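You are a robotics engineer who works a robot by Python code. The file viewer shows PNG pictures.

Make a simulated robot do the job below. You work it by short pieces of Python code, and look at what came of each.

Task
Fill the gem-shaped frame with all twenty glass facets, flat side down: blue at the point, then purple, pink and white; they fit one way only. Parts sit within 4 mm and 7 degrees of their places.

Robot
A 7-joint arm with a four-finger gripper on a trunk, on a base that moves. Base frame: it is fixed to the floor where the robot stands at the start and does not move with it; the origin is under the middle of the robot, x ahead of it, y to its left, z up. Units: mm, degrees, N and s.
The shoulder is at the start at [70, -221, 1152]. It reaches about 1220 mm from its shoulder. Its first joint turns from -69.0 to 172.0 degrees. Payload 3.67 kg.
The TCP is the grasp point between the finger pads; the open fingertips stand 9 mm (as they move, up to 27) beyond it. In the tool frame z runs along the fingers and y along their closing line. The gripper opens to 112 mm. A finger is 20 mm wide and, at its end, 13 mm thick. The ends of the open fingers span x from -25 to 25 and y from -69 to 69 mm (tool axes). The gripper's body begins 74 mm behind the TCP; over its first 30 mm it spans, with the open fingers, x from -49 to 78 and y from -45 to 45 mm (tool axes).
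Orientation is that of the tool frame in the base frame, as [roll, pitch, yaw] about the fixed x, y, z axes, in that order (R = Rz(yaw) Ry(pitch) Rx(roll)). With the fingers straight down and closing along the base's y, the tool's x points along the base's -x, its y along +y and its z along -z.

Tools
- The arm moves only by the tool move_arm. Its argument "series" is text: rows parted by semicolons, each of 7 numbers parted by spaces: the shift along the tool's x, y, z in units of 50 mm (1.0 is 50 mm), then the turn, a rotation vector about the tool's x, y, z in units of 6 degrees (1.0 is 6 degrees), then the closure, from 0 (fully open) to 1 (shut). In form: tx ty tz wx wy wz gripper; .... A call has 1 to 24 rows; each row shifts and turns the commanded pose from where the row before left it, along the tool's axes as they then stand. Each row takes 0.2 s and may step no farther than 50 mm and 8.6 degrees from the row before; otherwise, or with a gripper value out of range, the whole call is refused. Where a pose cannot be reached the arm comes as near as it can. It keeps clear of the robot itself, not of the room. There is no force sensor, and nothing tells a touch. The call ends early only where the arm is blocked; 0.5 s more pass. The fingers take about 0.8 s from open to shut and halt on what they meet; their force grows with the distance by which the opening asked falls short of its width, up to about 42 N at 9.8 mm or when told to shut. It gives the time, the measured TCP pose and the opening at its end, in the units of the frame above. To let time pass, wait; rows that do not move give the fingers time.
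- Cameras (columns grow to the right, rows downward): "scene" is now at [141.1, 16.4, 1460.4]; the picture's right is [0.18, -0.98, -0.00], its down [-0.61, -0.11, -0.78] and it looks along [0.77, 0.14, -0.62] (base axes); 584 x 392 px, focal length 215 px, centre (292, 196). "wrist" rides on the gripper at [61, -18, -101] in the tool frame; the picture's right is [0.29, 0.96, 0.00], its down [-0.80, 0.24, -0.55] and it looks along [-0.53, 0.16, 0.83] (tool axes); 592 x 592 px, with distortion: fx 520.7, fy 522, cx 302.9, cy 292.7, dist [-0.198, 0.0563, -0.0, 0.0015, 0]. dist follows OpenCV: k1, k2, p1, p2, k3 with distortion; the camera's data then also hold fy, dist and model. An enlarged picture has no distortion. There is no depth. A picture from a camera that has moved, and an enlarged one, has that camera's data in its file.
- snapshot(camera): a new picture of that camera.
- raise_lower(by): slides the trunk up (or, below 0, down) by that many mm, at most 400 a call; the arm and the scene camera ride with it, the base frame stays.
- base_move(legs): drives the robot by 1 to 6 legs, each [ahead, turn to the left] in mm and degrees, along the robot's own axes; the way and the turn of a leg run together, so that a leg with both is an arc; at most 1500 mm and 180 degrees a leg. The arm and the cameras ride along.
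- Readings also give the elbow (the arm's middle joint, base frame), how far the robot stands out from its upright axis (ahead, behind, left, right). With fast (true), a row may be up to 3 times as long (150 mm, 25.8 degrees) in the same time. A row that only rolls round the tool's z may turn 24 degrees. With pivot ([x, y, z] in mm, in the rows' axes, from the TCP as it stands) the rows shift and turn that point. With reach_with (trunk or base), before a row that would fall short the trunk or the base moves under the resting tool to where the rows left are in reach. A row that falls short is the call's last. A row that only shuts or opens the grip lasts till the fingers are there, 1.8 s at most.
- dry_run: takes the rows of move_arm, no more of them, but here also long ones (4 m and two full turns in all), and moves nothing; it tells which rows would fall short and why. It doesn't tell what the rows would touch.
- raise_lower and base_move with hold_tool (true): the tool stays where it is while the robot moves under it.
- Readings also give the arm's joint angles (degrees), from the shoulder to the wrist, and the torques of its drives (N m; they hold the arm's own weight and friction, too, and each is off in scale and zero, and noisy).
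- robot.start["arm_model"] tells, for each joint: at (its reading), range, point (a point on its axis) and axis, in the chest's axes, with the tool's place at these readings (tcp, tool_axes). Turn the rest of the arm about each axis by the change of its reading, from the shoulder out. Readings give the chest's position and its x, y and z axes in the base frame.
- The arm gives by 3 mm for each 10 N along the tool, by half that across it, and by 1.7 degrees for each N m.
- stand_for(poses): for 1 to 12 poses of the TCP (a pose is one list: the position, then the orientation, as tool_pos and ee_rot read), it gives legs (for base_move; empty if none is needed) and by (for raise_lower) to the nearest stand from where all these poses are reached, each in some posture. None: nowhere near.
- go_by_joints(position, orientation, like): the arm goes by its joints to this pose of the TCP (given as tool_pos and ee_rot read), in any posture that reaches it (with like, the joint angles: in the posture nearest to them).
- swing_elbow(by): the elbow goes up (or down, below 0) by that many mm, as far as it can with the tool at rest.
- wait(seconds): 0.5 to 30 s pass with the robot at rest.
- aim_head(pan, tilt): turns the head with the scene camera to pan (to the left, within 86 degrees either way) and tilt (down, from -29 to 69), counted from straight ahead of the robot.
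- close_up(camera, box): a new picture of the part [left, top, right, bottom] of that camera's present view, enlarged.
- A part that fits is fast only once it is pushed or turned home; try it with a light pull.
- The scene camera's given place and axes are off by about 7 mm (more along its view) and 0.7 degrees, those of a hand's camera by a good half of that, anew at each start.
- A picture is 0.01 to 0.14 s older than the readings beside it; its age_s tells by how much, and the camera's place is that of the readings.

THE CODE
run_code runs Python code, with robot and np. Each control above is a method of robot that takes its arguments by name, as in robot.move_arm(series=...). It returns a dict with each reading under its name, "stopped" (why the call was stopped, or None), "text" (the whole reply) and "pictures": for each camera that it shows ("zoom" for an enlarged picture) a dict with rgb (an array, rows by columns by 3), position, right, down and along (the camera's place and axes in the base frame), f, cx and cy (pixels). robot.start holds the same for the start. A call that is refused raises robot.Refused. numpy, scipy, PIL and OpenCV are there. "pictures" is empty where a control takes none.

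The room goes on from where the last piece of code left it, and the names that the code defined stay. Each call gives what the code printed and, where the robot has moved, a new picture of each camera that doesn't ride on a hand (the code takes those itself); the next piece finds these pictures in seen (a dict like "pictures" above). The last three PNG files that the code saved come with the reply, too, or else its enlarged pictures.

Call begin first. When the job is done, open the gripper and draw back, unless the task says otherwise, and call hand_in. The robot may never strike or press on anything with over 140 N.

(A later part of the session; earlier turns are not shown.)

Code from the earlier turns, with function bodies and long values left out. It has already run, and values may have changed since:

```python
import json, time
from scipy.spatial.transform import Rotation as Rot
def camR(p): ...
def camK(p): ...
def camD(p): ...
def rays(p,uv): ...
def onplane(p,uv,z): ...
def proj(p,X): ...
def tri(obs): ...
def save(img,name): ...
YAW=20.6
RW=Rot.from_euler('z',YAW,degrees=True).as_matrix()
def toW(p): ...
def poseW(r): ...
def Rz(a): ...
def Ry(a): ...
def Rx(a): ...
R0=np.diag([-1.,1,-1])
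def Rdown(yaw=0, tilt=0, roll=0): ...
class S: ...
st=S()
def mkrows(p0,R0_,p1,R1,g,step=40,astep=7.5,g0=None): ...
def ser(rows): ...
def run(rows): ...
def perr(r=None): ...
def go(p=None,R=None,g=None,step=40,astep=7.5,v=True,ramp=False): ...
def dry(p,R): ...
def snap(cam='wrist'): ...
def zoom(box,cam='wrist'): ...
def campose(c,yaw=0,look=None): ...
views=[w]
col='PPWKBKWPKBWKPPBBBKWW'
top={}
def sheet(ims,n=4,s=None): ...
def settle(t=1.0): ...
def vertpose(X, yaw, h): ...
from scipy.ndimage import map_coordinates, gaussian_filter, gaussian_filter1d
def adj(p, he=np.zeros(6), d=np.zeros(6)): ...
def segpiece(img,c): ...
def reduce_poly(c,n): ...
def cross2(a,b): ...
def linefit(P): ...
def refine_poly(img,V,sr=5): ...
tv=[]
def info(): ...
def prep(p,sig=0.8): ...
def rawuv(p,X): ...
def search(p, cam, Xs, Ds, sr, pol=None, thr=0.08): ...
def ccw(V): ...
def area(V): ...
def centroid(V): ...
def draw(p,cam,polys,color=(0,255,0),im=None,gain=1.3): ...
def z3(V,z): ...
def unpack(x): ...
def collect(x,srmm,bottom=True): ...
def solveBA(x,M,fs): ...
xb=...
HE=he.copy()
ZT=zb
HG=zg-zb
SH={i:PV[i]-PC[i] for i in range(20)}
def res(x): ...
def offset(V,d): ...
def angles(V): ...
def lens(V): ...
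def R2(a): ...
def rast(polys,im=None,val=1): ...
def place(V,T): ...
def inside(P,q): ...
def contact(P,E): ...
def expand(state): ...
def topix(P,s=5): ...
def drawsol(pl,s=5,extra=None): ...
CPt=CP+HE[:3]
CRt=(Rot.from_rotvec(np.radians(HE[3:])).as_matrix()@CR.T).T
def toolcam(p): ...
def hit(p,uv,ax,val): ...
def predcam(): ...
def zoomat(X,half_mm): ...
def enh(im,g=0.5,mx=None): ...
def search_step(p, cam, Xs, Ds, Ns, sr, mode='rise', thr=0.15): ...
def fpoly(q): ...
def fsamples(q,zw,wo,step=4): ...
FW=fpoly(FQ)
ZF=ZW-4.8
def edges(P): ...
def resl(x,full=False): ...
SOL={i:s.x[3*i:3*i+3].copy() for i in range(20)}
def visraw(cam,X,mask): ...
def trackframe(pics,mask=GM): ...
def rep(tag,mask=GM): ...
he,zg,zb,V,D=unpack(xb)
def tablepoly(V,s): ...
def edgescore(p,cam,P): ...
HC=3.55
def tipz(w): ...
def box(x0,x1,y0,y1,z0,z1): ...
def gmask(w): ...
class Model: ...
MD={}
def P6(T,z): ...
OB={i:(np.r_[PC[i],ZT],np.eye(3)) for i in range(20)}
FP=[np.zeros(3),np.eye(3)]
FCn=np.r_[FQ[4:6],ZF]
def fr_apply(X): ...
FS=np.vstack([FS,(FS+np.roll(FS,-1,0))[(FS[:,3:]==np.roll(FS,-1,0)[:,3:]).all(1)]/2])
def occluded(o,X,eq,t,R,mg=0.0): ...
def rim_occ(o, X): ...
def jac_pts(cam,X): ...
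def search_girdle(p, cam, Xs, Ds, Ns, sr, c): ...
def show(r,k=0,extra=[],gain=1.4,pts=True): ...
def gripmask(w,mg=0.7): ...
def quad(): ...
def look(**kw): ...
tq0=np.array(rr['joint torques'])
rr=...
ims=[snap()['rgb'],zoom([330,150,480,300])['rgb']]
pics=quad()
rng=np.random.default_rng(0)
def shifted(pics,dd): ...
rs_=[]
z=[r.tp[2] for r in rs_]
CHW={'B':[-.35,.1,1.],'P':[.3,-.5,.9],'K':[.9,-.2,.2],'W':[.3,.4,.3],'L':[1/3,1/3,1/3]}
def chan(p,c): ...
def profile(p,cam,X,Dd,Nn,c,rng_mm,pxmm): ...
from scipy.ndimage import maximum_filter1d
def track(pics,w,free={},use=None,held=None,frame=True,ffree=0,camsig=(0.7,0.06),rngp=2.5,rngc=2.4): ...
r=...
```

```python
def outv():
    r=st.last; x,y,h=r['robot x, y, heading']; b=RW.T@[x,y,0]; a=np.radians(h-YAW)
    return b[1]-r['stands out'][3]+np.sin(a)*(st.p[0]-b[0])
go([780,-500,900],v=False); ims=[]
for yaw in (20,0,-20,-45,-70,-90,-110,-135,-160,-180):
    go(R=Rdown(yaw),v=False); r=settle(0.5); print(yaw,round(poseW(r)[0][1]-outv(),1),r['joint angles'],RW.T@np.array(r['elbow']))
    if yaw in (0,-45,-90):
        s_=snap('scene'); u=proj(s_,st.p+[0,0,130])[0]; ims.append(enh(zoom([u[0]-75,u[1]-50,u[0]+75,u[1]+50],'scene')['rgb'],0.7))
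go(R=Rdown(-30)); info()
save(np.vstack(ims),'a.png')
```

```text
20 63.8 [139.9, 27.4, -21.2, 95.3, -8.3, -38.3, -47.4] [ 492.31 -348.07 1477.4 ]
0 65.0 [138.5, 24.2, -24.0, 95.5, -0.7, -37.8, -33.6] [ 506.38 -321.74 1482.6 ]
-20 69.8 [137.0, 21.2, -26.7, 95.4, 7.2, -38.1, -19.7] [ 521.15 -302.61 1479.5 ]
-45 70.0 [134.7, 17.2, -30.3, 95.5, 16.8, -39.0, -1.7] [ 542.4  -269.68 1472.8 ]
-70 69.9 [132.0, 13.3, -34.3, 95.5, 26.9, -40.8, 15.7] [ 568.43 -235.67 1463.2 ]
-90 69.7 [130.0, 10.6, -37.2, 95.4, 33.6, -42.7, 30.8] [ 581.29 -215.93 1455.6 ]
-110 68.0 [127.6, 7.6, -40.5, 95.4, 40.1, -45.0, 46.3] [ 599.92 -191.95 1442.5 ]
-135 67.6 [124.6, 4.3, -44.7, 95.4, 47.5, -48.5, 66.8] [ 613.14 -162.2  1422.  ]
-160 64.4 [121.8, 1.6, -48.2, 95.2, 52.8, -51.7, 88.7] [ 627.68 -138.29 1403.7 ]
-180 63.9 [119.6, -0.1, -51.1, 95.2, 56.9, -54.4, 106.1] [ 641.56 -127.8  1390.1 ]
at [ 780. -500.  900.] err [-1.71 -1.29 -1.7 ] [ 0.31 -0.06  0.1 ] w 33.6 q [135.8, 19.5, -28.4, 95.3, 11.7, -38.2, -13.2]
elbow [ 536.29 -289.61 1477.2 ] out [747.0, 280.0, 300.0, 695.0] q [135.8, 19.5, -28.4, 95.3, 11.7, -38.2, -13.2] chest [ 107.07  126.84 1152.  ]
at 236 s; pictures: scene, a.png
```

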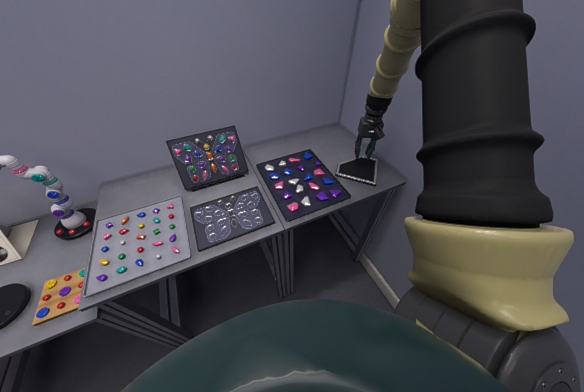

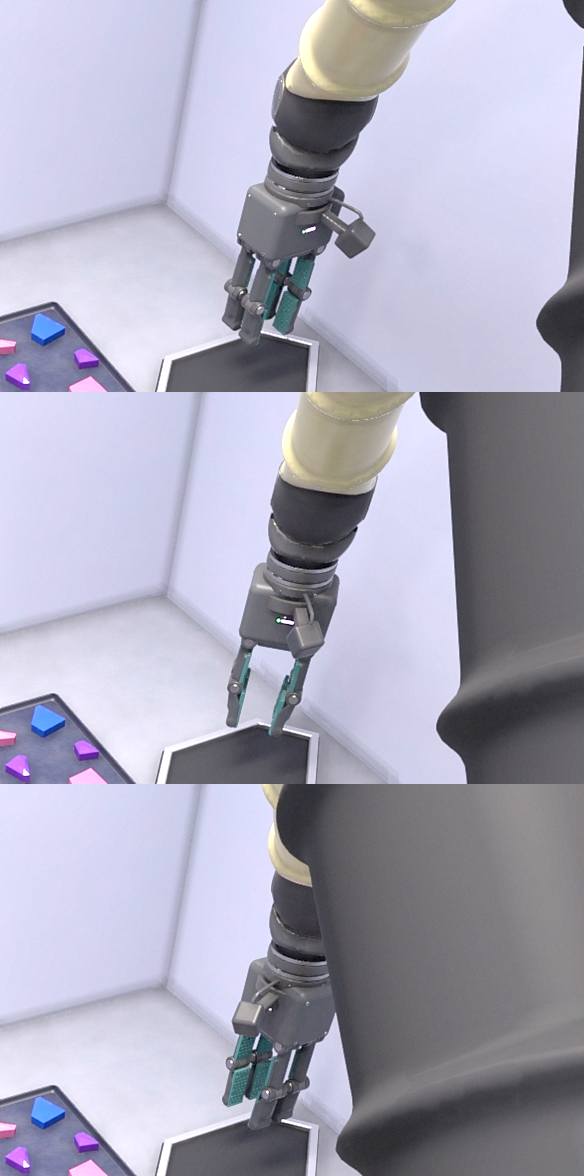

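```python
def clipx(P,a,b):
    out=[]
    for p,q in edges(P):
        if a<=p[0]<=b: out.append(p)
        for c in (a,b):
            if (p[0]-c)*(q[0]-c)<0: out.append(p+(q-p)*(c-p[0])/(q[0]-p[0]))
    return np.array(out).reshape(-1,2)
PADS=((-24.7,-4.7),(5.3,25.3))
def sep(A,B):
    # separation (neg. if overlapping) of convex ccw polygons along their edge normals
    best=-1e9
    for P,Q_ in ((A,B),(B,A)):
        e=np.roll(P,-1,0)-P; n=np.c_[e[:,1],-e[:,0]]/np.linalg.norm(e,axis=1)[:,None]
        best=max(best,((Q_@n.T).min(0)-(n*P).sum(1)).max())
    return best
def rect(x0,x1,y0,y1): return np.array([[x0,y0],[x1,y0],[x1,y1],[x0,y1]],float)
def fingers(w): return [rect(a,b,w/2,w/2+13) for a,b in PADS]+[rect(a,b,-w/2-13,-w/2) for a,b in PADS]
# 2D grip frame G: world = R2(psi)@(gx,gy)+tcp, with tool x = -gx, tool y = gy  (pads symmetric enough)
def grasps(i):
    V=SH[i]; n=len(V); ang=angles(V); out=[]
    for j in range(n):
        e=V[(j+1)%n]-V[j]; a=-np.arctan2(e[1],e[0]); P=V@R2(a).T   # edge j at the bottom
        k=P[:,1].argmax(); w=P[k,1]-P[j,1]; ym=(P[k,1]+P[j,1])/2
        if w>46: continue
        for x0 in np.arange(-20,20.1,1):
            Pp=P+[x0,-ym]; sup=[(max(a_,Pp[j,0]),min(b_,Pp[(j+1)%n,0])) for a_,b_ in PADS]; sup=[s for s in sup if s[1]-s[0]>2.5]
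            if not sup: continue
            lo,hi=sup[0][0],sup[-1][1]; c=Pp[k,0]; onpad=max(min(c-a_,b_-c) for a_,b_ in PADS)
            if onpad<2.5: continue
            mg=min(c-lo,hi-c); 
            # nearly parallel opposite edge counts too
            for kk in ((k-1)%n,(k+1)%n):
                sl=abs(Pp[kk,1]-Pp[k,1])/max(abs(Pp[kk,0]-c),1e-6)
                if sl<0.06:
                    c2=(np.clip(Pp[kk,0],lo,hi)+np.clip(c,lo,hi))/2
                    if max(min(c2-a_,b_-c2) for a_,b_ in PADS)>1: mg=max(mg,min(c2-lo,hi-c2))
            if mg<2 or hi-lo<8: continue
            com=max(0,lo-x0,x0-hi,)
            q=min(mg,7)/7+min(onpad,5)/5*0.6+min(hi-lo,25)/25*0.6+min(ang[k],120)/120*0.8-abs(x0-c)/25-com/5
            for flip in (0,1):
                aa=a+np.pi*flip; tt=np.array([x0,-ym])*(1-2*flip)
                out.append(dict(i=i,j=j,a=aa,t=tt,w=w,q=q,mg=mg,onpad=onpad,vang=ang[k],span=hi-lo,flip=flip))
    return out
GR={i:grasps(i) for i in range(20)}
def wrap(a): return (a+180)%360-180
def gpose(g,T):
    psi=T[2]-g['a']; return T[:2]-R2(psi)@g['t'],np.degrees(psi)
def T2(o): return np.r_[o[0][:2],np.arctan2(o[1][1,0],o[1][0,0])]
def fing_world(c,psi,w): return [f@R2(np.radians(psi)).T+c for f in fingers(w)]
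def tray_clear(g,T,others,extra=5):
    c,psi=gpose(g,T); F=fing_world(c,psi,g['w']+extra); best=50
    for k,Tk in others.items():
        if np.linalg.norm(Tk[:2]-c)<85: P=place(SH[k],Tk); best=min(best,min(sep(f,P) for f in F))
    return best
def heightmap(pts,placed):
    h=np.zeros(len(pts)); e=np.roll(FW,-1,0)-FW; e/=np.linalg.norm(e,axis=1)[:,None]; d=-(cross2(e[None],pts[:,None]-FW[None])).min(1)
    h[(d>0)&(d<9.5)]=6.0
    for k,Tk in placed.items():
        if np.linalg.norm(pts-Tk[:2],axis=1).min()>35: continue
        L=(pts-Tk[:2])@R2(Tk[2]); eq=MD[k].eq; up=eq[:,2]>0.1; sd=abs(eq[:,2])<0.1
        ins=((L@eq[sd,:2].T+eq[sd,3])<0).all(1); z=(-(L@eq[up,:2].T+eq[up,3])/eq[up,2]).min(1); h=np.where(ins,np.maximum(h,z),h)
    return h
def fing_pts(c,psi,w0,w1,mg=1.0):
    xs=np.r_[np.linspace(-25-mg,-5+mg,9),np.linspace(5-mg,25+mg,9)]; ys=np.linspace(w0/2-mg,w1/2+13+mg,9); ys=np.r_[ys,-ys]
    return np.stack(np.meshgrid(xs,ys),-1).reshape(-1,2)@R2(np.radians(psi)).T+c
def options(i,tray,placed,Tt=None,Tp=None):
    Tt=SOL[i] if Tt is None else Tt; Tp=tray[i] if Tp is None else Tp; out=[]
    for g in GR[i]:
        c,psi=gpose(g,Tt); psi=wrap(psi+60)-60
        if c[1]<-562 or psi<-185: continue
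        if c[1]-95*max(0,np.sin(np.radians(psi+17)))<-625: continue
        cp,pp=gpose(g,Tp); pp=wrap(pp+30)-30
        if pp<-185 or pp>125 or psi>80: continue
        cl=tray_clear(g,Tp,{k:v for k,v in tray.items() if k!=i})
        if cl<-1: continue
        hm=heightmap(fing_pts(c,psi,g['w'],g['w']+4),placed).max()
        sc=g['q']+min(cl,3)/3*1.0-max(0,hm-6.5)/8*0.5-max(0,pp-60)/120-max(0,psi-20)/150-(cl<1)*1
        out.append(dict(g,sc=sc,cl=cl,hm=hm,psi=psi,pp=pp,c=c))
    return sorted(out,key=lambda o:-o['sc'])
ORDER=[4,9,16,15,14,1,0,12,13,7,3,5,8,17,11,18,2,6,19,10]
tray={i:T2(OB[i]) for i in range(20)}; placed={}
def desc(o): return 'j%d w%.1f t%s q%.2f mg%.1f pad%.1f va%d span%d cl%.1f hm%.1f psi%d pick%d v%.0f'%(o['j'],o['w'],o['t'],o['q'],o['mg'],o['onpad'],o['vang'],o['span'],o['cl'],o['hm'],o['psi'],o['pp'],o['c'][1])
for i in ORDER:
    o=options(i,tray,placed); print(i,col[i],len(GR[i]),'bestq %.2f'%max(g['q'] for g in GR[i]),desc(o[0]) if o else 'NONE'); tray.pop(i); placed[i]=SOL[i]
```

```text
4 B 156 bestq 2.80 j2 w31.8 t[10.   -4.42] q2.80 mg14.4 pad5.6 va95 span39 cl4.8 hm6.0 psi-180 pick30 v-502
9 B 142 bestq 2.79 j1 w33.1 t[ 2.   -5.11] q2.12 mg5.6 pad5.3 va69 span40 cl7.7 hm14.4 psi0 pick-95 v-469
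16 B 130 bestq 2.56 j0 w39.3 t[-20.     4.64] q2.52 mg8.4 pad8.4 va84 span20 cl29.9 hm12.9 psi-100 pick-37 v-539
15 B 92 bestq 2.75 j4 w33.8 t[ 7.   -0.45] q2.58 mg8.8 pad9.0 va122 span19 cl3.6 hm14.4 psi-177 pick56 v-491
14 B 240 bestq 2.83 j3 w34.2 t[ 7.   -1.37] q2.83 mg7.2 pad4.7 va120 span24 cl15.2 hm14.4 psi-138 pick-36 v-454
1 P 148 bestq 2.84 j3 w41.6 t[-13.    -2.45] q2.84 mg15.2 pad4.8 va128 span32 cl1.7 hm14.4 psi-100 pick-99 v-538
0 P 92 bestq 2.80 j4 w35.0 t[-14.    -4.64] q2.80 mg12.8 pad7.2 va102 span34 cl24.0 hm14.4 psi-43 pick62 v-562
12 P 96 bestq 2.68 j3 w23.5 t[-19.    -1.73] q2.68 mg8.6 pad8.6 va106 span20 cl11.1 hm14.4 psi-29 pick-103 v-477
13 P 146 bestq 2.78 j1 w27.0 t[-7.   -2.93] q2.78 mg8.3 pad6.5 va111 span27 cl18.8 hm14.4 psi-47 pick-157 v-441
7 P 154 bestq 2.81 j1 w30.9 t[ 8.   -2.84] q2.80 mg12.8 pad5.7 va107 span32 cl9.7 hm14.4 psi-90 pick16 v-433
3 K 182 bestq 2.73 j3 w32.5 t[-9.   -1.27] q2.67 mg6.8 pad8.1 va126 span31 cl24.1 hm14.4 psi-70 pick99 v-519
5 K 52 bestq 2.91 j3 w25.2 t[-9.    2.47] q2.91 mg12.2 pad6.0 va124 span33 cl13.3 hm14.4 psi-117 pick-156 v-475
8 K 116 bestq 2.61 j1 w36.9 t[20.    3.94] q2.38 mg8.4 pad8.4 va86 span20 cl50.0 hm14.4 psi-139 pick70 v-559
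17 K 38 bestq 2.64 j0 w23.7 t[-2.    2.71] q2.64 mg8.4 pad5.8 va130 span44 cl6.8 hm14.4 psi-48 pick-130 v-553
11 K 100 bestq 2.80 j3 w32.2 t[-16.    -2.49] q2.80 mg12.1 pad7.9 va110 span32 cl8.5 hm14.4 psi-138 pick-25 v-427
18 W 164 bestq 2.61 j0 w29.4 t[-7.    3.39] q2.61 mg14.3 pad5.6 va84 span33 cl19.1 hm14.4 psi-53 pick-42 v-490
2 W 134 bestq 2.89 j3 w31.3 t[-15.    -3.77] q2.89 mg9.9 pad9.9 va105 span32 cl15.0 hm14.4 psi-48 pick-16 v-549
6 W 138 bestq 2.56 j4 w37.9 t[10.   -2.25] q2.44 mg9.6 pad9.6 va88 span20 cl9.8 hm14.4 psi-16 pick38 v-501
19 W 98 bestq 3.00 j5 w31.1 t[12.    2.12] q3.00 mg12.7 pad7.3 va136 span32 cl50.0 hm14.4 psi-41 pick-147 v-430
10 W 168 bestq 2.78 j4 w27.6 t[-9.   -3.63] q2.78 mg13.8 pad6.2 va98 span33 cl50.0 hm14.4 psi-53 pick81 v-472
at 236 s; pictures: none, as the robot has not moved
```

```python
PADS=((-25.3,-5.3),(4.7,24.7)); GR={i:grasps(i) for i in range(20)}
he,zg,zb,V,D=unpack(xb)
c12=adj(top[12],HE,D[12]); print(onplane(c12,np.array([(60,150),(72,150),(92,150)])*592/300,812))
c9=adj(tv[9],HE,D[21]); 
for vv in (-371,-369.5): print(hit(c9,[(700-592,397),(900-592,444),(1100-592,490)],1,vv))
print(onplane(adj(views[0],HE),[(145,84),(467,88),(459,487),(136,480)],812))
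save(enh(tv[9]['rgb']),'a.png')
```

```text
[[ 872.91 -371.82  812.  ]
 [ 872.9  -368.11  812.  ]
 [ 872.86 -361.93  812.  ]]
[[ 800.78 -371.    807.58]
 [ 866.17 -371.    809.45]
 [ 935.02 -371.    810.99]]
[[ 800.4  -369.5   808.97]
 [ 865.42 -369.5   810.83]
 [ 933.88 -369.5   812.36]]
[[ 644.09 -366.35  812.  ]
 [ 646.14  -81.21  812.  ]
 [ 996.92  -86.59  812.  ]
 [ 993.55 -370.92  812.  ]]
at 236 s; pictures: a.png
```

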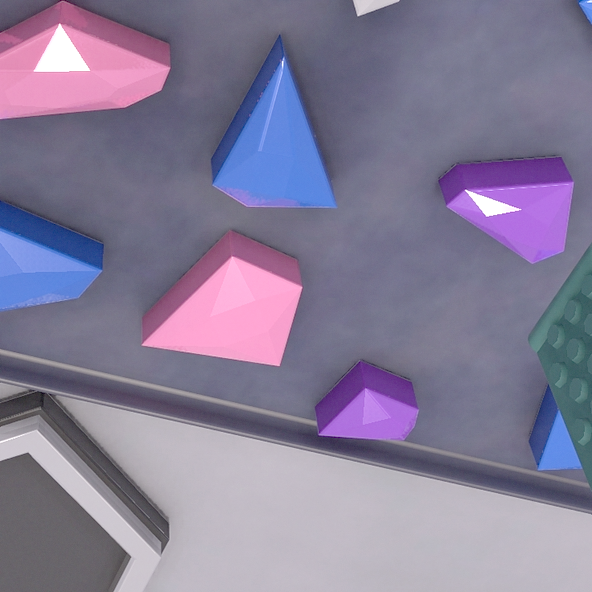

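```python
def options(i,tray,placed,Tt=None,Tp=None,hmw=0.5):
    Tt=SOL[i] if Tt is None else Tt; Tp=tray[i] if Tp is None else Tp; out=[]
    for g in GR[i]:
        c,psi=gpose(g,Tt); psi=wrap(psi+60)-60
        if c[1]<-562 or psi<-165: continue
        if c[1]-95*max(0,np.sin(np.radians(psi+17)))<-625: continue
        cp,pp=gpose(g,Tp); pp=wrap(pp+30)-30
        if pp<-175 or pp>115 or psi>70: continue
        cl=tray_clear(g,Tp,{k:v for k,v in tray.items() if k!=i})
        if cl<-1: continue
        hm=heightmap(fing_pts(c,psi,g['w'],g['w']+4),placed).max()
        sc=g['q']+min(cl,3)/3*1.0-max(0,hm-6.5)/8*hmw-max(0,pp-40)/150-max(0,psi-20)/150-max(0,-120-psi)/200-max(0,-130-pp)/200-(cl<1)*1
        out.append(dict(g,sc=sc,cl=cl,hm=hm,psi=psi,pp=pp,c=c))
    return sorted(out,key=lambda o:-o['sc'])
PLACED=[]
def trayT(): return {i:T2(OB[i]) for i in range(20) if i not in PLACED}
def placedT(): return {i:T2(OB[i]) for i in PLACED}
def yawof(R): return np.degrees(np.arctan2(-R[1,0],-R[0,0]))
st.yaw=-30.; st.r=None; st.held=None
def travel(p,yaw,z=905,g=None):
    # up, across (turning by the unwrapped yaw), down
    p=np.array(p,float); y0=st.yaw+wrap(yawof(st.R)-st.yaw)
    if st.p[2]<z-1: go([st.p[0],st.p[1],z],v=False,step=20)
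    a=st.p.copy(); b=np.r_[p[:2],max(z,p[2])]; n=int(max(1,np.ceil(abs(yaw-y0)/50)))
    if abs(yaw-y0)>25 and min(a[1],b[1])<-520:
        if a[1]<-520: go([a[0],-515,a[2]],v=False); a=st.p.copy()
        b2=b.copy(); b2[1]=max(b2[1],-515)
    else: b2=b
    for k in range(1,n+1):
        go(a+(b2-a)*k/n,Rdown(y0+(yaw-y0)*k/n)@np.eye(3),g=g,v=False,step=30,astep=7)
        el=RW.T@np.array(st.last['elbow'])
        if el[1]<-430: print('elbow out',el); st.last=robot.swing_elbow(by=80)
    if np.linalg.norm(b2-b)>0.1: go(b,v=False,step=20)
    st.yaw=yaw
    if p[2]<b[2]-0.5: go(p,v=False,step=20)
def near_ids(ids=None,rad=170):
    c=predcam(); X=c['position']+c['along']*((815-c['position'][2])/c['along'][2])
    return [i for i in (ids or OB) if np.linalg.norm(OB[i][0][:2]-(X[:2]+st.p[:2])/2)<rad]
def pics_at(X,half=38): return [zoomat(X,half)]+quad()
EM=np.array([-0.5,-0.3,-0.5])
def servo(r,p,R,g=None,rho=0.85,step=40):
    # command so that the true pose becomes p,R, given the last measurement r
    e=r.tp-st.p; e=EM+rho*(e-EM); dR=r.tR@st.R.T
    go(np.array(p)-e,dR.T@R,g=g,v=False,step=step); settle(0.6)
def rerr(r,p,R): return r.tp-p,np.degrees(Rot.from_matrix(r.tR@R.T).as_rotvec())
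def pick_target(i,o,depth):
    c,psi=gpose(o,T2(OB[i])); return np.r_[c,OB[i][0][2]+HG-depth+tipz(o['w'])],Rdown(psi)
def look_pick(i,fr=(0.8,0,0,1)):
    r=track(pics_at(OB[i][0]+[0,0,8]),st.last['width'],free={i:fr},use=near_ids(),frame=st.p[1]<-300); OB[i]=r.ob[i]; st.r=r; return r
def pick_above(i,o,depth,extra=6):
    p,R=pick_target(i,o,depth); yaw=o['pp']+wrap(yawof(R)-o['pp'])
    travel(p+[0,0,22],yaw,g=1-(o['w']+extra)/112); settle(0.8); r=look_pick(i)
    p,R=pick_target(i,o,depth); servo(r,p+[0,0,depth+HC+3],R); r=look_pick(i); print('above',*rerr(r,p,R),r.q.get(i),st.last['width']); return r
def fdraw(r,zt=None):
    w=r.w; return [np.c_[f*[-1,1],np.full(4,tipz(w) if zt is None else zt)]@r.tR.T+r.tp for f in fingers(w)]
i=4; o=options(i,trayT(),placedT())[0]; print(desc(o))
r=pick_above(i,o,4.0); p,R=pick_target(i,o,4.0); info()
save(sheet([show(r,k,fdraw(r,tipz(r.w)+r.tp[2]-p[2])) for k in range(4)],2),'a.png')
```

```text
j2 w31.8 t[-9.    4.42] q2.80 mg14.8 pad5.2 va95 span40 cl5.4 hm6.0 psi0 pick-149 v-502
above [-0.27  0.86 11.14] [0.05 0.38 0.21] (173, 1.0) 37.6
elbow [ 613.08  -28.21 1431.7 ] out [709.0, 280.0, 300.0, 512.0] q [125.9, -10.0, -36.1, 112.0, 60.1, -39.9, 79.1] chest [ 108.55  127.35 1152.6 ]
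at 245 s; pictures: scene, a.png
```

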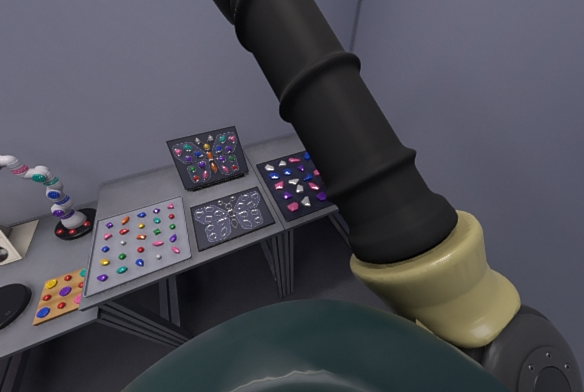

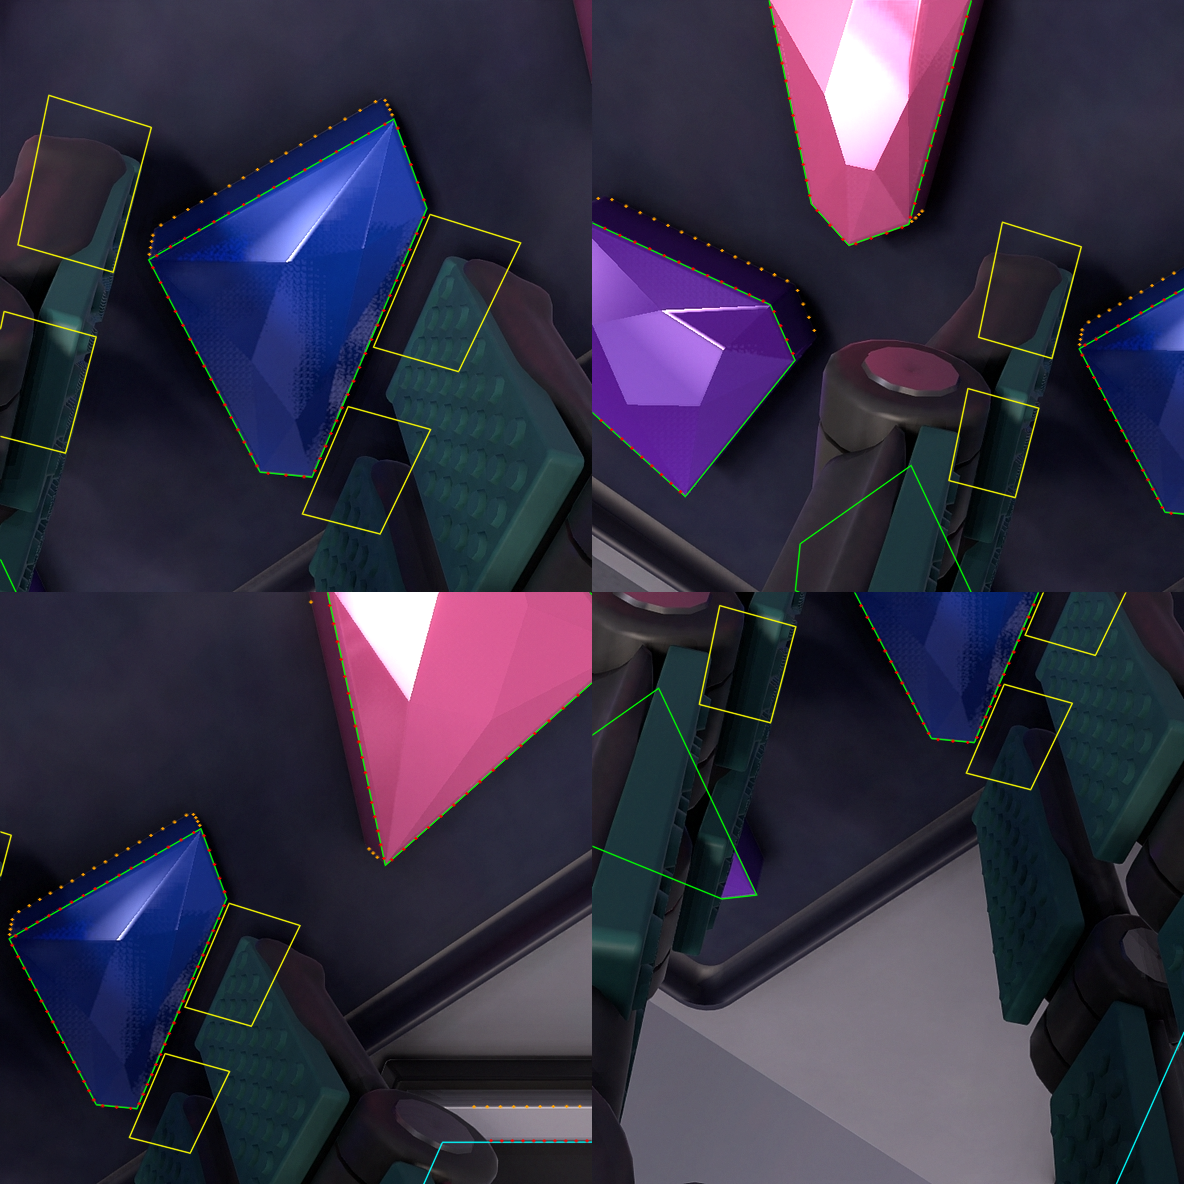

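```python
def pick_down(i,o,depth,tolz=0.45,tolxy=1.0):
    r=st.r
    for k in range(10):
        p,R=pick_target(i,o,depth); e,ea=rerr(r,p,R)
        if abs(e[2])<tolz and np.linalg.norm(e[:2])<tolxy and abs(ea).max()<0.6: break
        servo(r,p+[0,0,2.0 if e[2]>7 else 0],R); r=look_pick(i)
    print('down',k,e,ea); return r
def heldinfo(r):
    i,t,R=r.held; tilt=np.degrees(Rot.from_matrix(R0@R).as_rotvec()); up=R@[0,0,1]
    return 'held t%s depth %.2f tilt %s q%s'%(t,tipz(r.w)-(t[2]-HG),np.degrees(up[:2]),r.q.get(i))
def pick_close(i,o,sq=2.5):
    go(g=1-(o['w']-sq)/112,v=False); rr=settle(1.0)
    r=track(pics_at(OB[i][0]+[0,0,8]),rr['width'],free={i:(1.5,0.1,0.5,2)},use=near_ids(),frame=st.p[1]<-300); t,R=r.ob[i]
    st.held=(i,r.tR.T@(t-r.tp),r.tR.T@R); r.held=st.held; print('closed w',rr['width'],'of %.1f'%o['w'],heldinfo(r),'moved',t-OB[i][0]); st.r=r; return r
def held_world(): return st.p+st.R@(st.held[1]+st.held[2]@[0,0,8])
def look_held(fr=(0.5,0.3,1,1),**kw):
    i=st.held[0]; kw.setdefault('use',near_ids()); free=kw.pop('free',{}); free[i]=fr
    r=track(pics_at(held_world()),st.last['width'],free=free,held=st.held,**kw); st.r=r; return r
r=pick_down(i,o,3.0); r1=pick_close(i,o)
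go(st.p+[0,0,15],v=False,step=8); settle(0.6); r=look_held(frame=False); print(heldinfo(r),r.sd[i],st.last['width'])
save(sheet([show(r1,0),show(r,0)],2),'a.png')
```

```text
down 4 [-0.36  0.05  0.3 ] [-0.08 -0.01  0.14]
closed w 31.5 of 31.8 held t[ 9.08  4.34 34.58] depth 2.54 tilt [ 0.34 -0.19] q(120, 1.0) moved [-0.22 -0.1   0.07]
held t[10.31  6.17 34.73] depth 2.46 tilt [0.51 1.11] q(105, 0.4) [0.16 0.16 0.29 0.79 0.92 0.32] 29.5
at 252 s; pictures: scene, a.png
```

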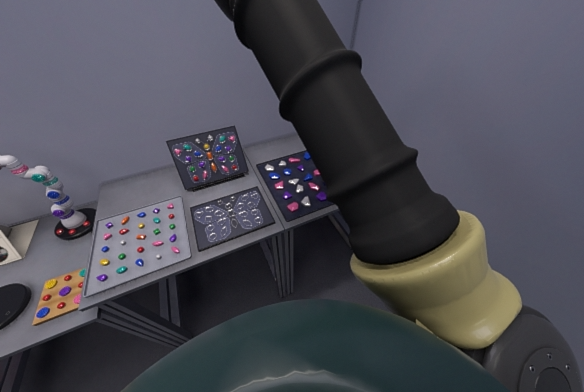

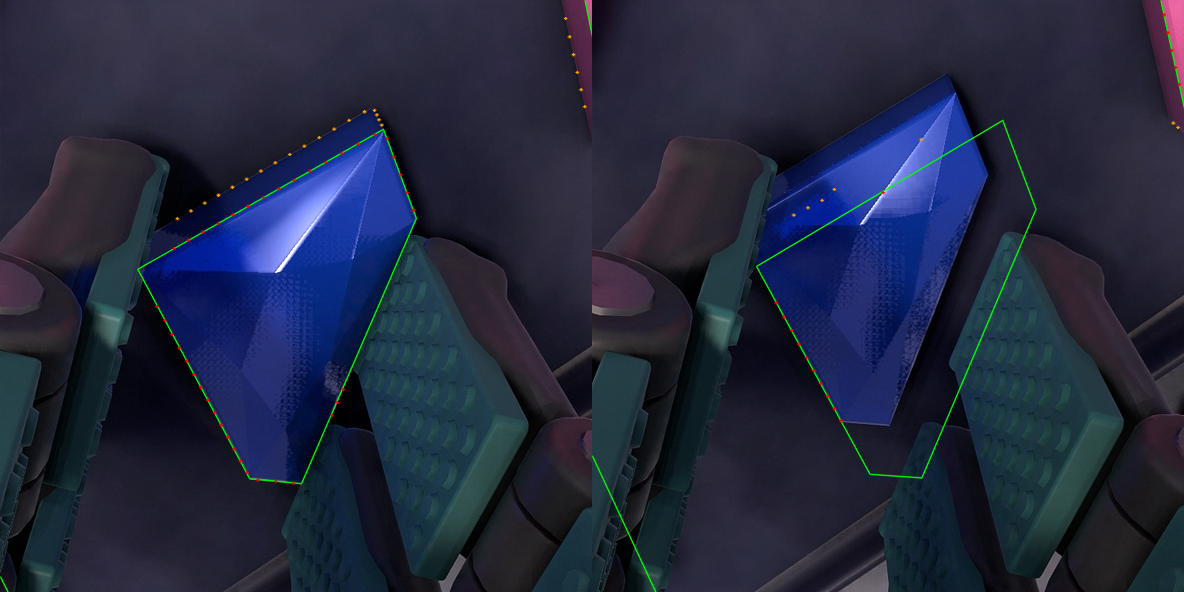

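```python
st.held=None; go(g=1-(o['w']+6)/112,v=False); settle(0.8); t0_=OB[4][0].copy(); r=look_pick(4,(1.5,0,0,2)); print(OB[4][0]-t0_,r.q[4])
r=pick_down(i,o,4.2); r1=pick_close(i,o,3.5); ims=[show(r1,0)]
for dz in (1.5,2,3,8):
    go(st.p+[0,0,dz],v=False,step=3); settle(0.6); r=look_held(fr=(1,1,2,2),frame=False); print(heldinfo(r),r.ob[i][0][2]-ZT,st.last['width']); ims.append(show(r,0))
save(sheet(ims,3),'a.png')
```

```text
[-1.39  2.29  0.  ] (165, 0.97)
down 2 [-0.17 -0.92 -0.08] [ 0.04  0.01 -0.15]
closed w 32.0 of 31.8 held t[ 9.57  4.35 32.71] depth 4.39 tilt [0.2  0.05] q(114, 1.0) moved [ 0.44 -0.75  0.06]
held t[ 9.82  4.36 32.21] depth 4.89 tilt [-0.22 -0.36] q(114, 1.0) 2.7172160065642856 32.0
held t[ 9.82  4.36 32.21] depth 4.89 tilt [-0.21 -0.4 ] q(114, 1.0) 4.205091014253867 32.0
held t[ 9.79  4.35 32.26] depth 4.84 tilt [-0.11 -0.29] q(114, 1.0) 6.644139419354815 32.0
held t[ 9.71  4.37 32.43] depth 4.66 tilt [ 0.12 -0.26] q(114, 1.0) 15.608495735967495 32.0
at 263 s; pictures: scene, a.png
```

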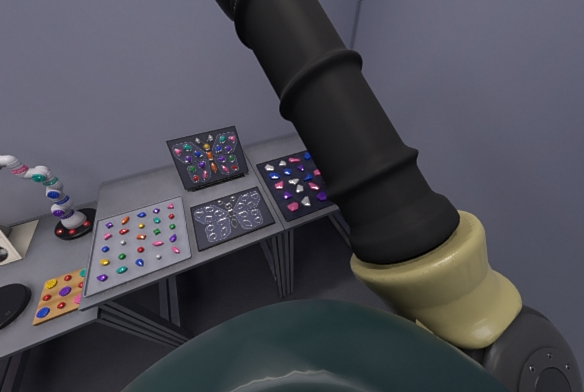

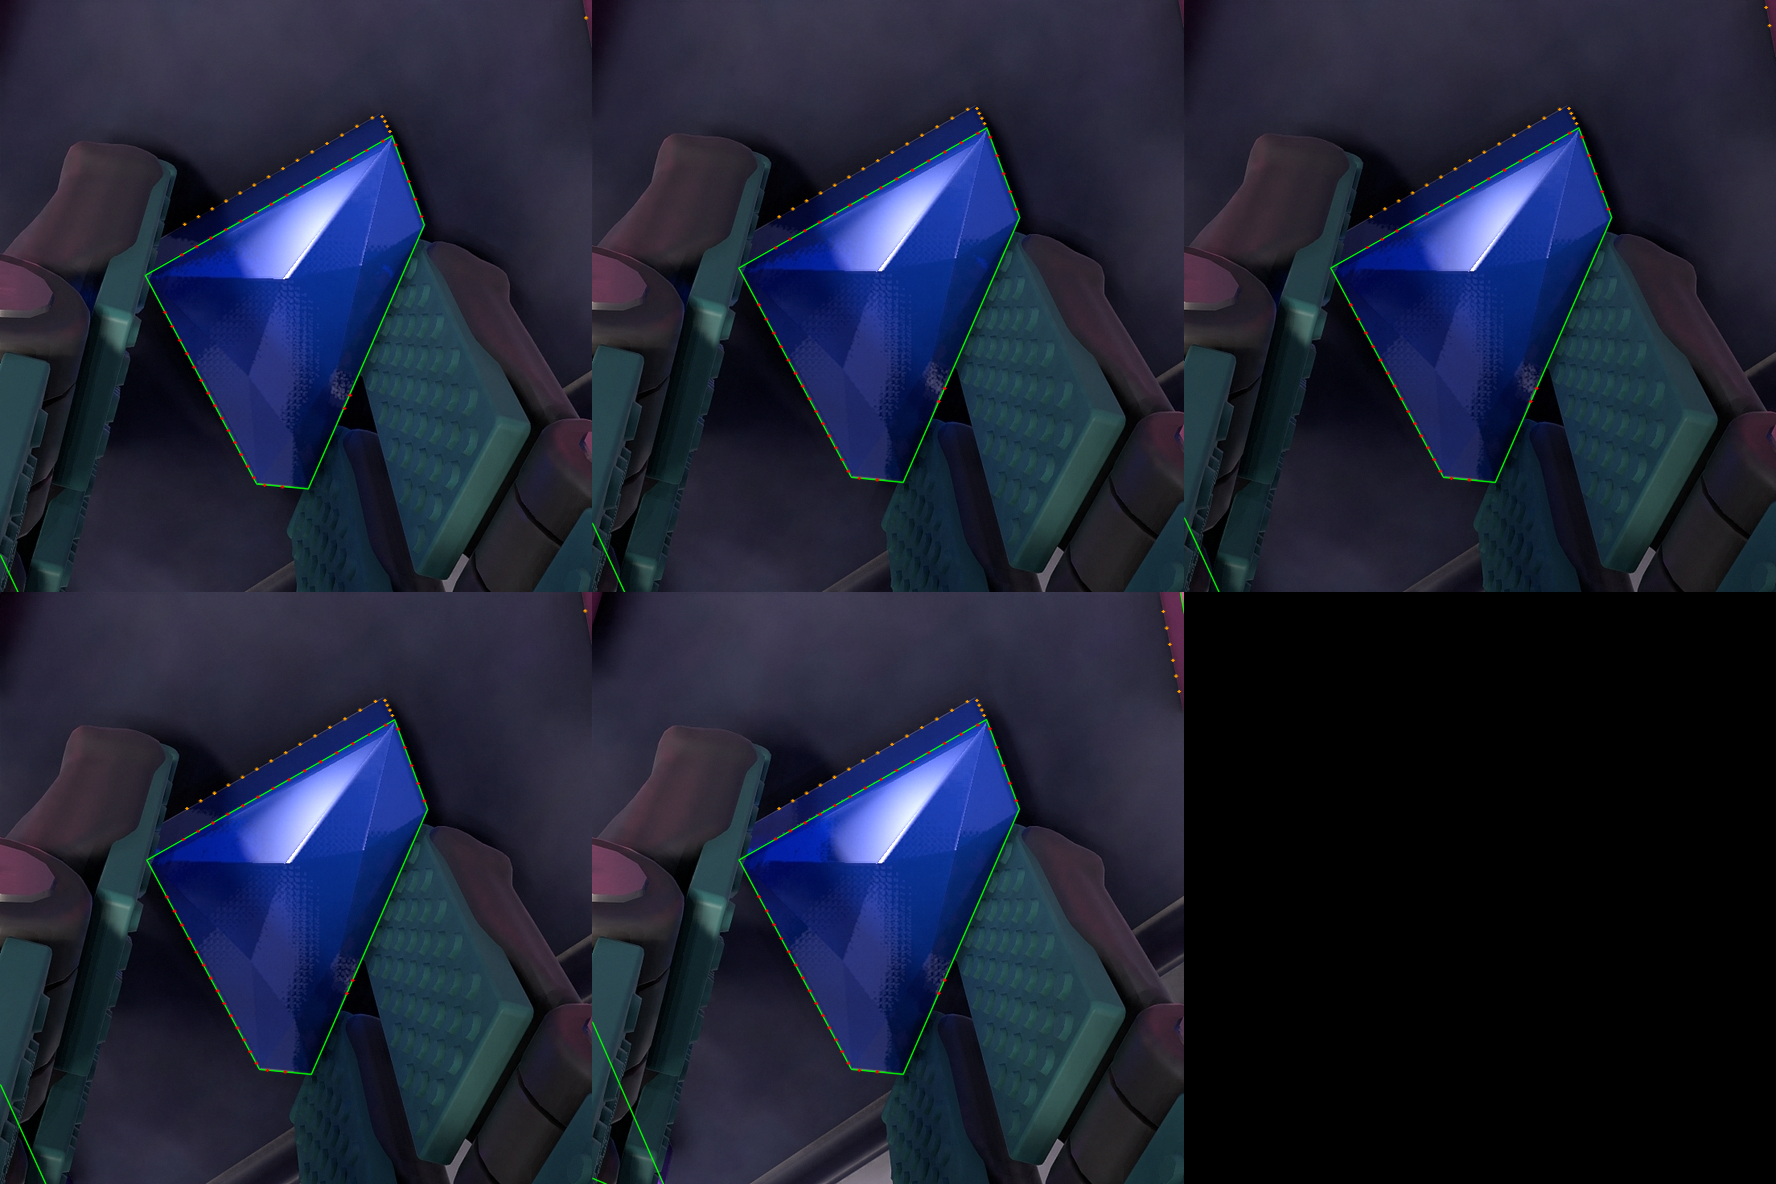

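```python
st.held0=st.held
def wallclear(P,fp=None):
    W=fr_apply(z3(FW,ZF))[:,:2]; e=np.roll(W,-1,0)-W; e/=np.linalg.norm(e,axis=1)[:,None]
    return cross2(e[None],P[:,None]-W[None]).min(0)
def clears(i,T,placed,lim=4):
    P=place(SH[i],T); out={}
    for k,Tk in placed.items():
        if k!=i and np.linalg.norm(Tk[:2]-T[:2])<65:
            s_=sep(P,place(SH[k],Tk))
            if s_<lim: out[k]=round(float(s_),2)
    for j,c in enumerate(wallclear(P)):
        if c<lim: out['w%d'%j]=round(float(c),2)
    return out
def tool_for(T,zb):
    i,t,R=st.held; Rt=Rz(np.degrees(T[2]))@R.T; return np.r_[T[:2],ZF+zb]-Rt@t,Rt
def nomT(i):
    T=SOL[i]; c=fr_apply(np.r_[T[:2],ZF][None])[0]; return np.r_[c[:2],T[2]+np.arctan2(FP[1][1,0],FP[1][0,0])]
def dT(T,T0): return np.r_[T[:2]-T0[:2],wrap(np.degrees(T[2]-T0[2]))]
def look_place(nb=(0.15,0,0,0.3),upd=True,fr=(0.3,0.05,0.15,0.6)):
    i=st.held[0]; ids=near_ids(); 
    r=look_held(fr=fr,use=ids,free={k:nb for k in PLACED if k in ids},rngp=1.5)
    r.T=T2(r.ob[i]); r.zb=r.ob[i][0][2]-ZF; r.pl={k:T2(r.ob[k]) for k in PLACED}; r.cl=clears(i,r.T,r.pl)
    r.tip=r.tp[2]-tipz(r.w)-ZF; r.hm=heightmap(fing_pts(r.tp[:2],yawof(r.tR),r.w,r.w+3.5,0.5),r.pl).max()
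    return r
def prep_(r,Tt,tag=''):
    i=r.held[0]; print(tag,'dT',dT(r.T,Tt),'zb %.2f tip-hm %.2f'%(r.zb,r.tip-r.hm),r.cl,'q',r.q.get(i),r.q.get('F'),'slip',r.held[1]-st.held0[1],'w',r.w,'tq %.1f'%st.last['joint torques'][0])
def servo_piece(r,T,zb,**kw):
    st.held=r.held if r.q.get(r.held[0],(0,0))[1]>0.7 else st.held
    st.held=(st.held[0],np.r_[st.held[1][:2],st.held0[1][2]],st.held[2])
    servo(r,*tool_for(T,zb),**kw)
def place_hover(o,Tt):
    p,R=tool_for(Tt,32); travel(p,o['psi']+wrap(yawof(R)-o['psi'])); settle(0.8); r=look_place(); prep_(r,Tt,'hover')
    servo_piece(r,Tt,18); r=look_place(); prep_(r,Tt,'low'); return r
Tt=nomT(4)+[0.8,0,0]
r=place_hover(o,Tt); info()
save(sheet([show(r,k,[z3(place(SH[4],Tt),ZF)]) for k in range(4)],2),'a.png')
```

```text
hover dT [-1.84 -0.84 -0.03] zb 30.55 tip-hm 31.03 {'w0': -0.89, 'w4': 0.29} q (114, 0.95) (256, 0.81) slip [ 0.07 -0.05 -0.  ] w 32.0 tq 36.0
low dT [ 0.76 -0.54  0.06] zb 18.04 tip-hm 18.51 {'w0': 1.08, 'w4': 1.82} q (114, 0.93) (267, 0.93) slip [ 0.03 -0.03 -0.01] w 32.0 tq 36.5
elbow [ 488.91 -340.92 1482.8 ] out [673.0, 280.0, 300.0, 691.0] q [140.6, 26.4, -27.1, 104.5, -2.3, -29.3, -35.0] chest [ 108.34  126.79 1151.9 ]
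at 273 s; pictures: scene, a.png
```

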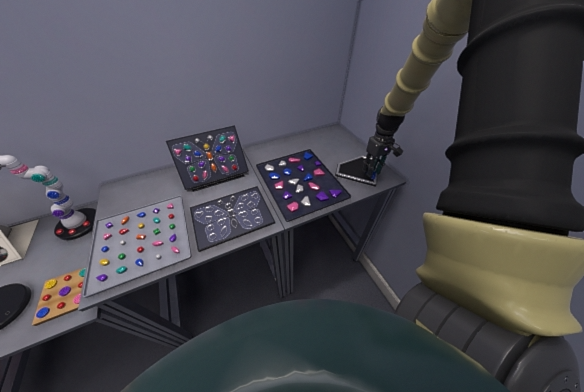

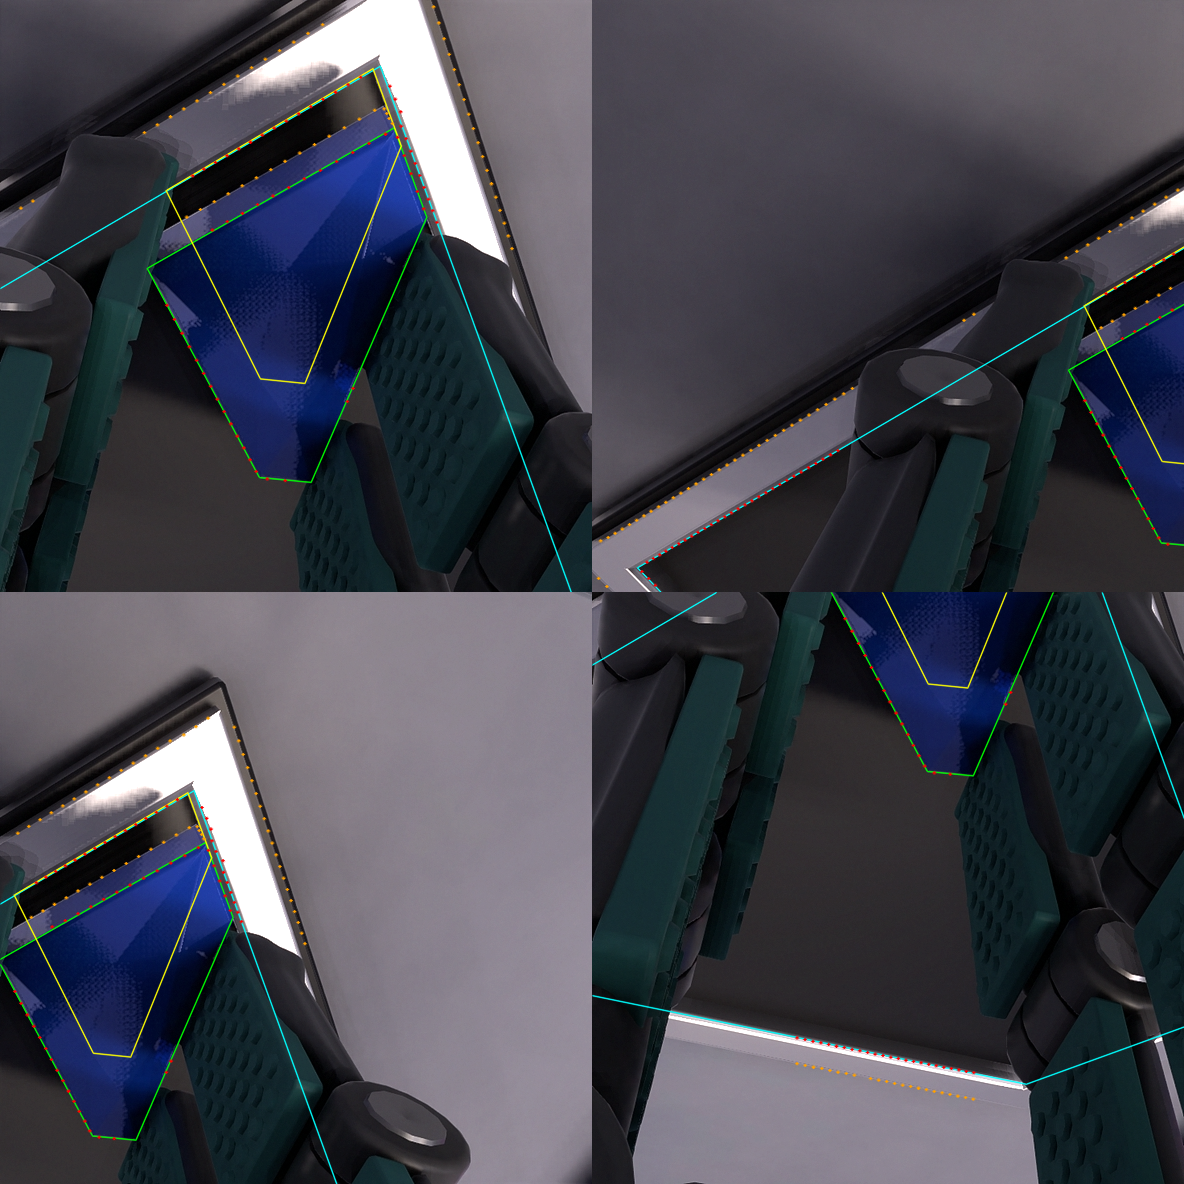

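```python
servo_piece(r,Tt,8); r=look_place(); prep_(r,Tt,'8')
servo_piece(r,Tt,2.0); r=look_place(); prep_(r,Tt,'2')
Tt=nomT(4)+[-0.7,0,0]
servo_piece(r,Tt,0.8); r=look_place(); prep_(r,Tt,'push'); r2=r
save(sheet([show(r,k) for k in (0,2)],2),'a.png')
```

```text
8 dT [ 0.33 -0.57 -0.  ] zb 8.30 tip-hm 8.76 {'w0': 0.78, 'w4': 1.54} q (114, 0.9) (245, 0.93) slip [ 0.02 -0.03 -0.01] w 32.0 tq 36.8
2 dT [-0.99  0.95 -0.03] zb 3.06 tip-hm 3.43 {'w0': 1.0, 'w4': -0.48} q (114, 0.92) (206, 0.95) slip [-0.01 -0.01 -0.01] w 32.0 tq 36.6
push dT [ 0.27 -0.2  -0.04] zb 0.74 tip-hm 1.20 {'w0': 0.0, 'w4': 0.22} q (114, 0.92) (162, 0.95) slip [-0.03  0.03 -0.01] w 32.0 tq 36.3
at 276 s; pictures: scene, a.png
```

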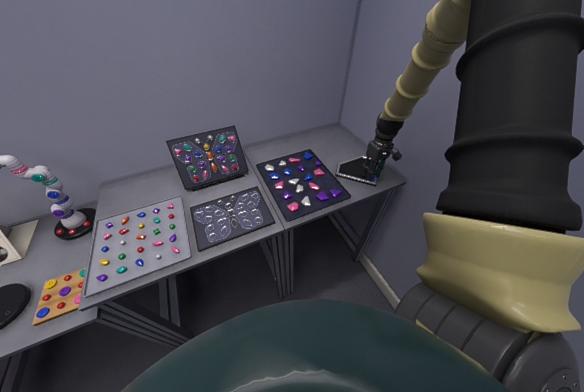

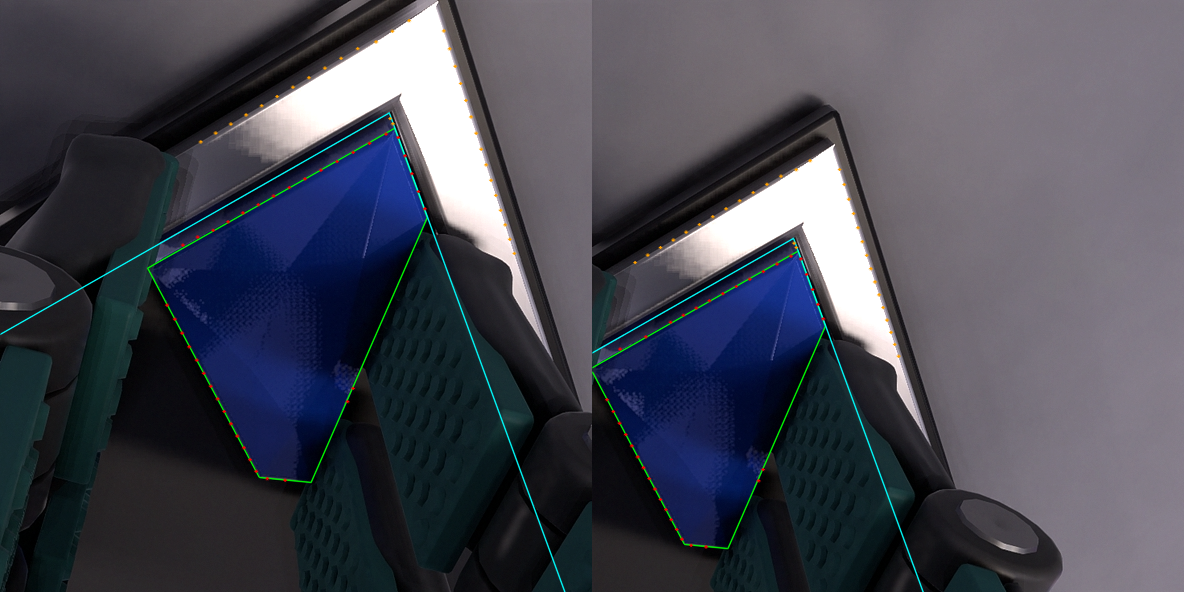

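```python
def release(dw=4.0):
    i=st.held[0]; r0=st.r; w=st.last['width']
    go(g=1-(w+dw)/112,v=False); settle(0.8)
    OB[i]=P6(r0.T,ZF); PLACED.append(i); st.held=None
    ids=near_ids(); fr={k:(0.3,0,0,0.5) for k in PLACED if k in ids}; fr[i]=(1.2,0.5,1.5,2)
    r=track(pics_at(OB[i][0]+[0,0,10]),st.last['width'],free=fr,use=ids); st.r=r
    print('released: moved',dT(T2(r.ob[i]),r0.T),'z',round(r.ob[i][0][2]-ZF,2),'tilt',np.degrees(r.ob[i][1][:2,2]),r.q.get(i),'tool moved',r.tp-r0.tp)
    OB[i]=P6(T2(r.ob[i]),ZF); return r
def survey(c=None,h=1015,ids=None,yaw=0,sig=1.0,z6=False):
    # top view of the frame with open fingers
    c=np.array([765,-492]) if c is None else np.array(c)
    p,R=campose([c[0],c[1],h+45],yaw)
    if st.p[2]<880: go([st.p[0],st.p[1],880],v=False,step=15)
    travel([p[0],max(p[1],-515),max(p[2],905)],-16+yaw); go(p,R,g=0,v=False); settle(0.8)
    pics=[zoom(b) for b in ([70,20,330,280],[270,20,530,280],[70,220,330,480],[250,220,510,480])]+[zoom([50,20,550,520])]
    fr={k:(sig,0.3 if z6 else 0,1.0 if z6 else 0,sig*1.5) for k in PLACED}
    r=track(pics[:4],112,free=fr,use=near_ids(),ffree=0,rngp=3); r.full=pics[4]
    for k in PLACED: OB[k]=P6(T2(r.ob[k]),ZF)
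    pl=placedT()
    for k in PLACED: print(k,col[k],'dev',dT(pl[k],nomT(k)),clears(k,pl[k],pl,2.5),r.q.get(k),('z %.2f tilt %s'%(r.ob[k][0][2]-ZF,np.degrees(r.ob[k][1][:2,2]))) if z6 else '')
    print('cam',r.d,'F',r.q.get('F')); st.r=r; return r
r3=release(); rs=survey()
save(sheet([show(r3,0),rs.full['rgb'],show(rs,0),show(rs,1)],2),'a.png')
```

```text
released: moved [-0.1   0.14  0.15] z 0.71 tilt [-0.02 -0.71] (133, 0.91) tool moved [-0.48 -0.16 -0.85]
4 B dev [ 0.08 -0.48 -0.22] {'w0': 0.19, 'w4': 0.7} (81, 0.93) 
cam [-1.46  0.31 -0.36 -0.02  0.02 -0.03] F (531, 0.86)
at 283 s; pictures: scene, a.png
```

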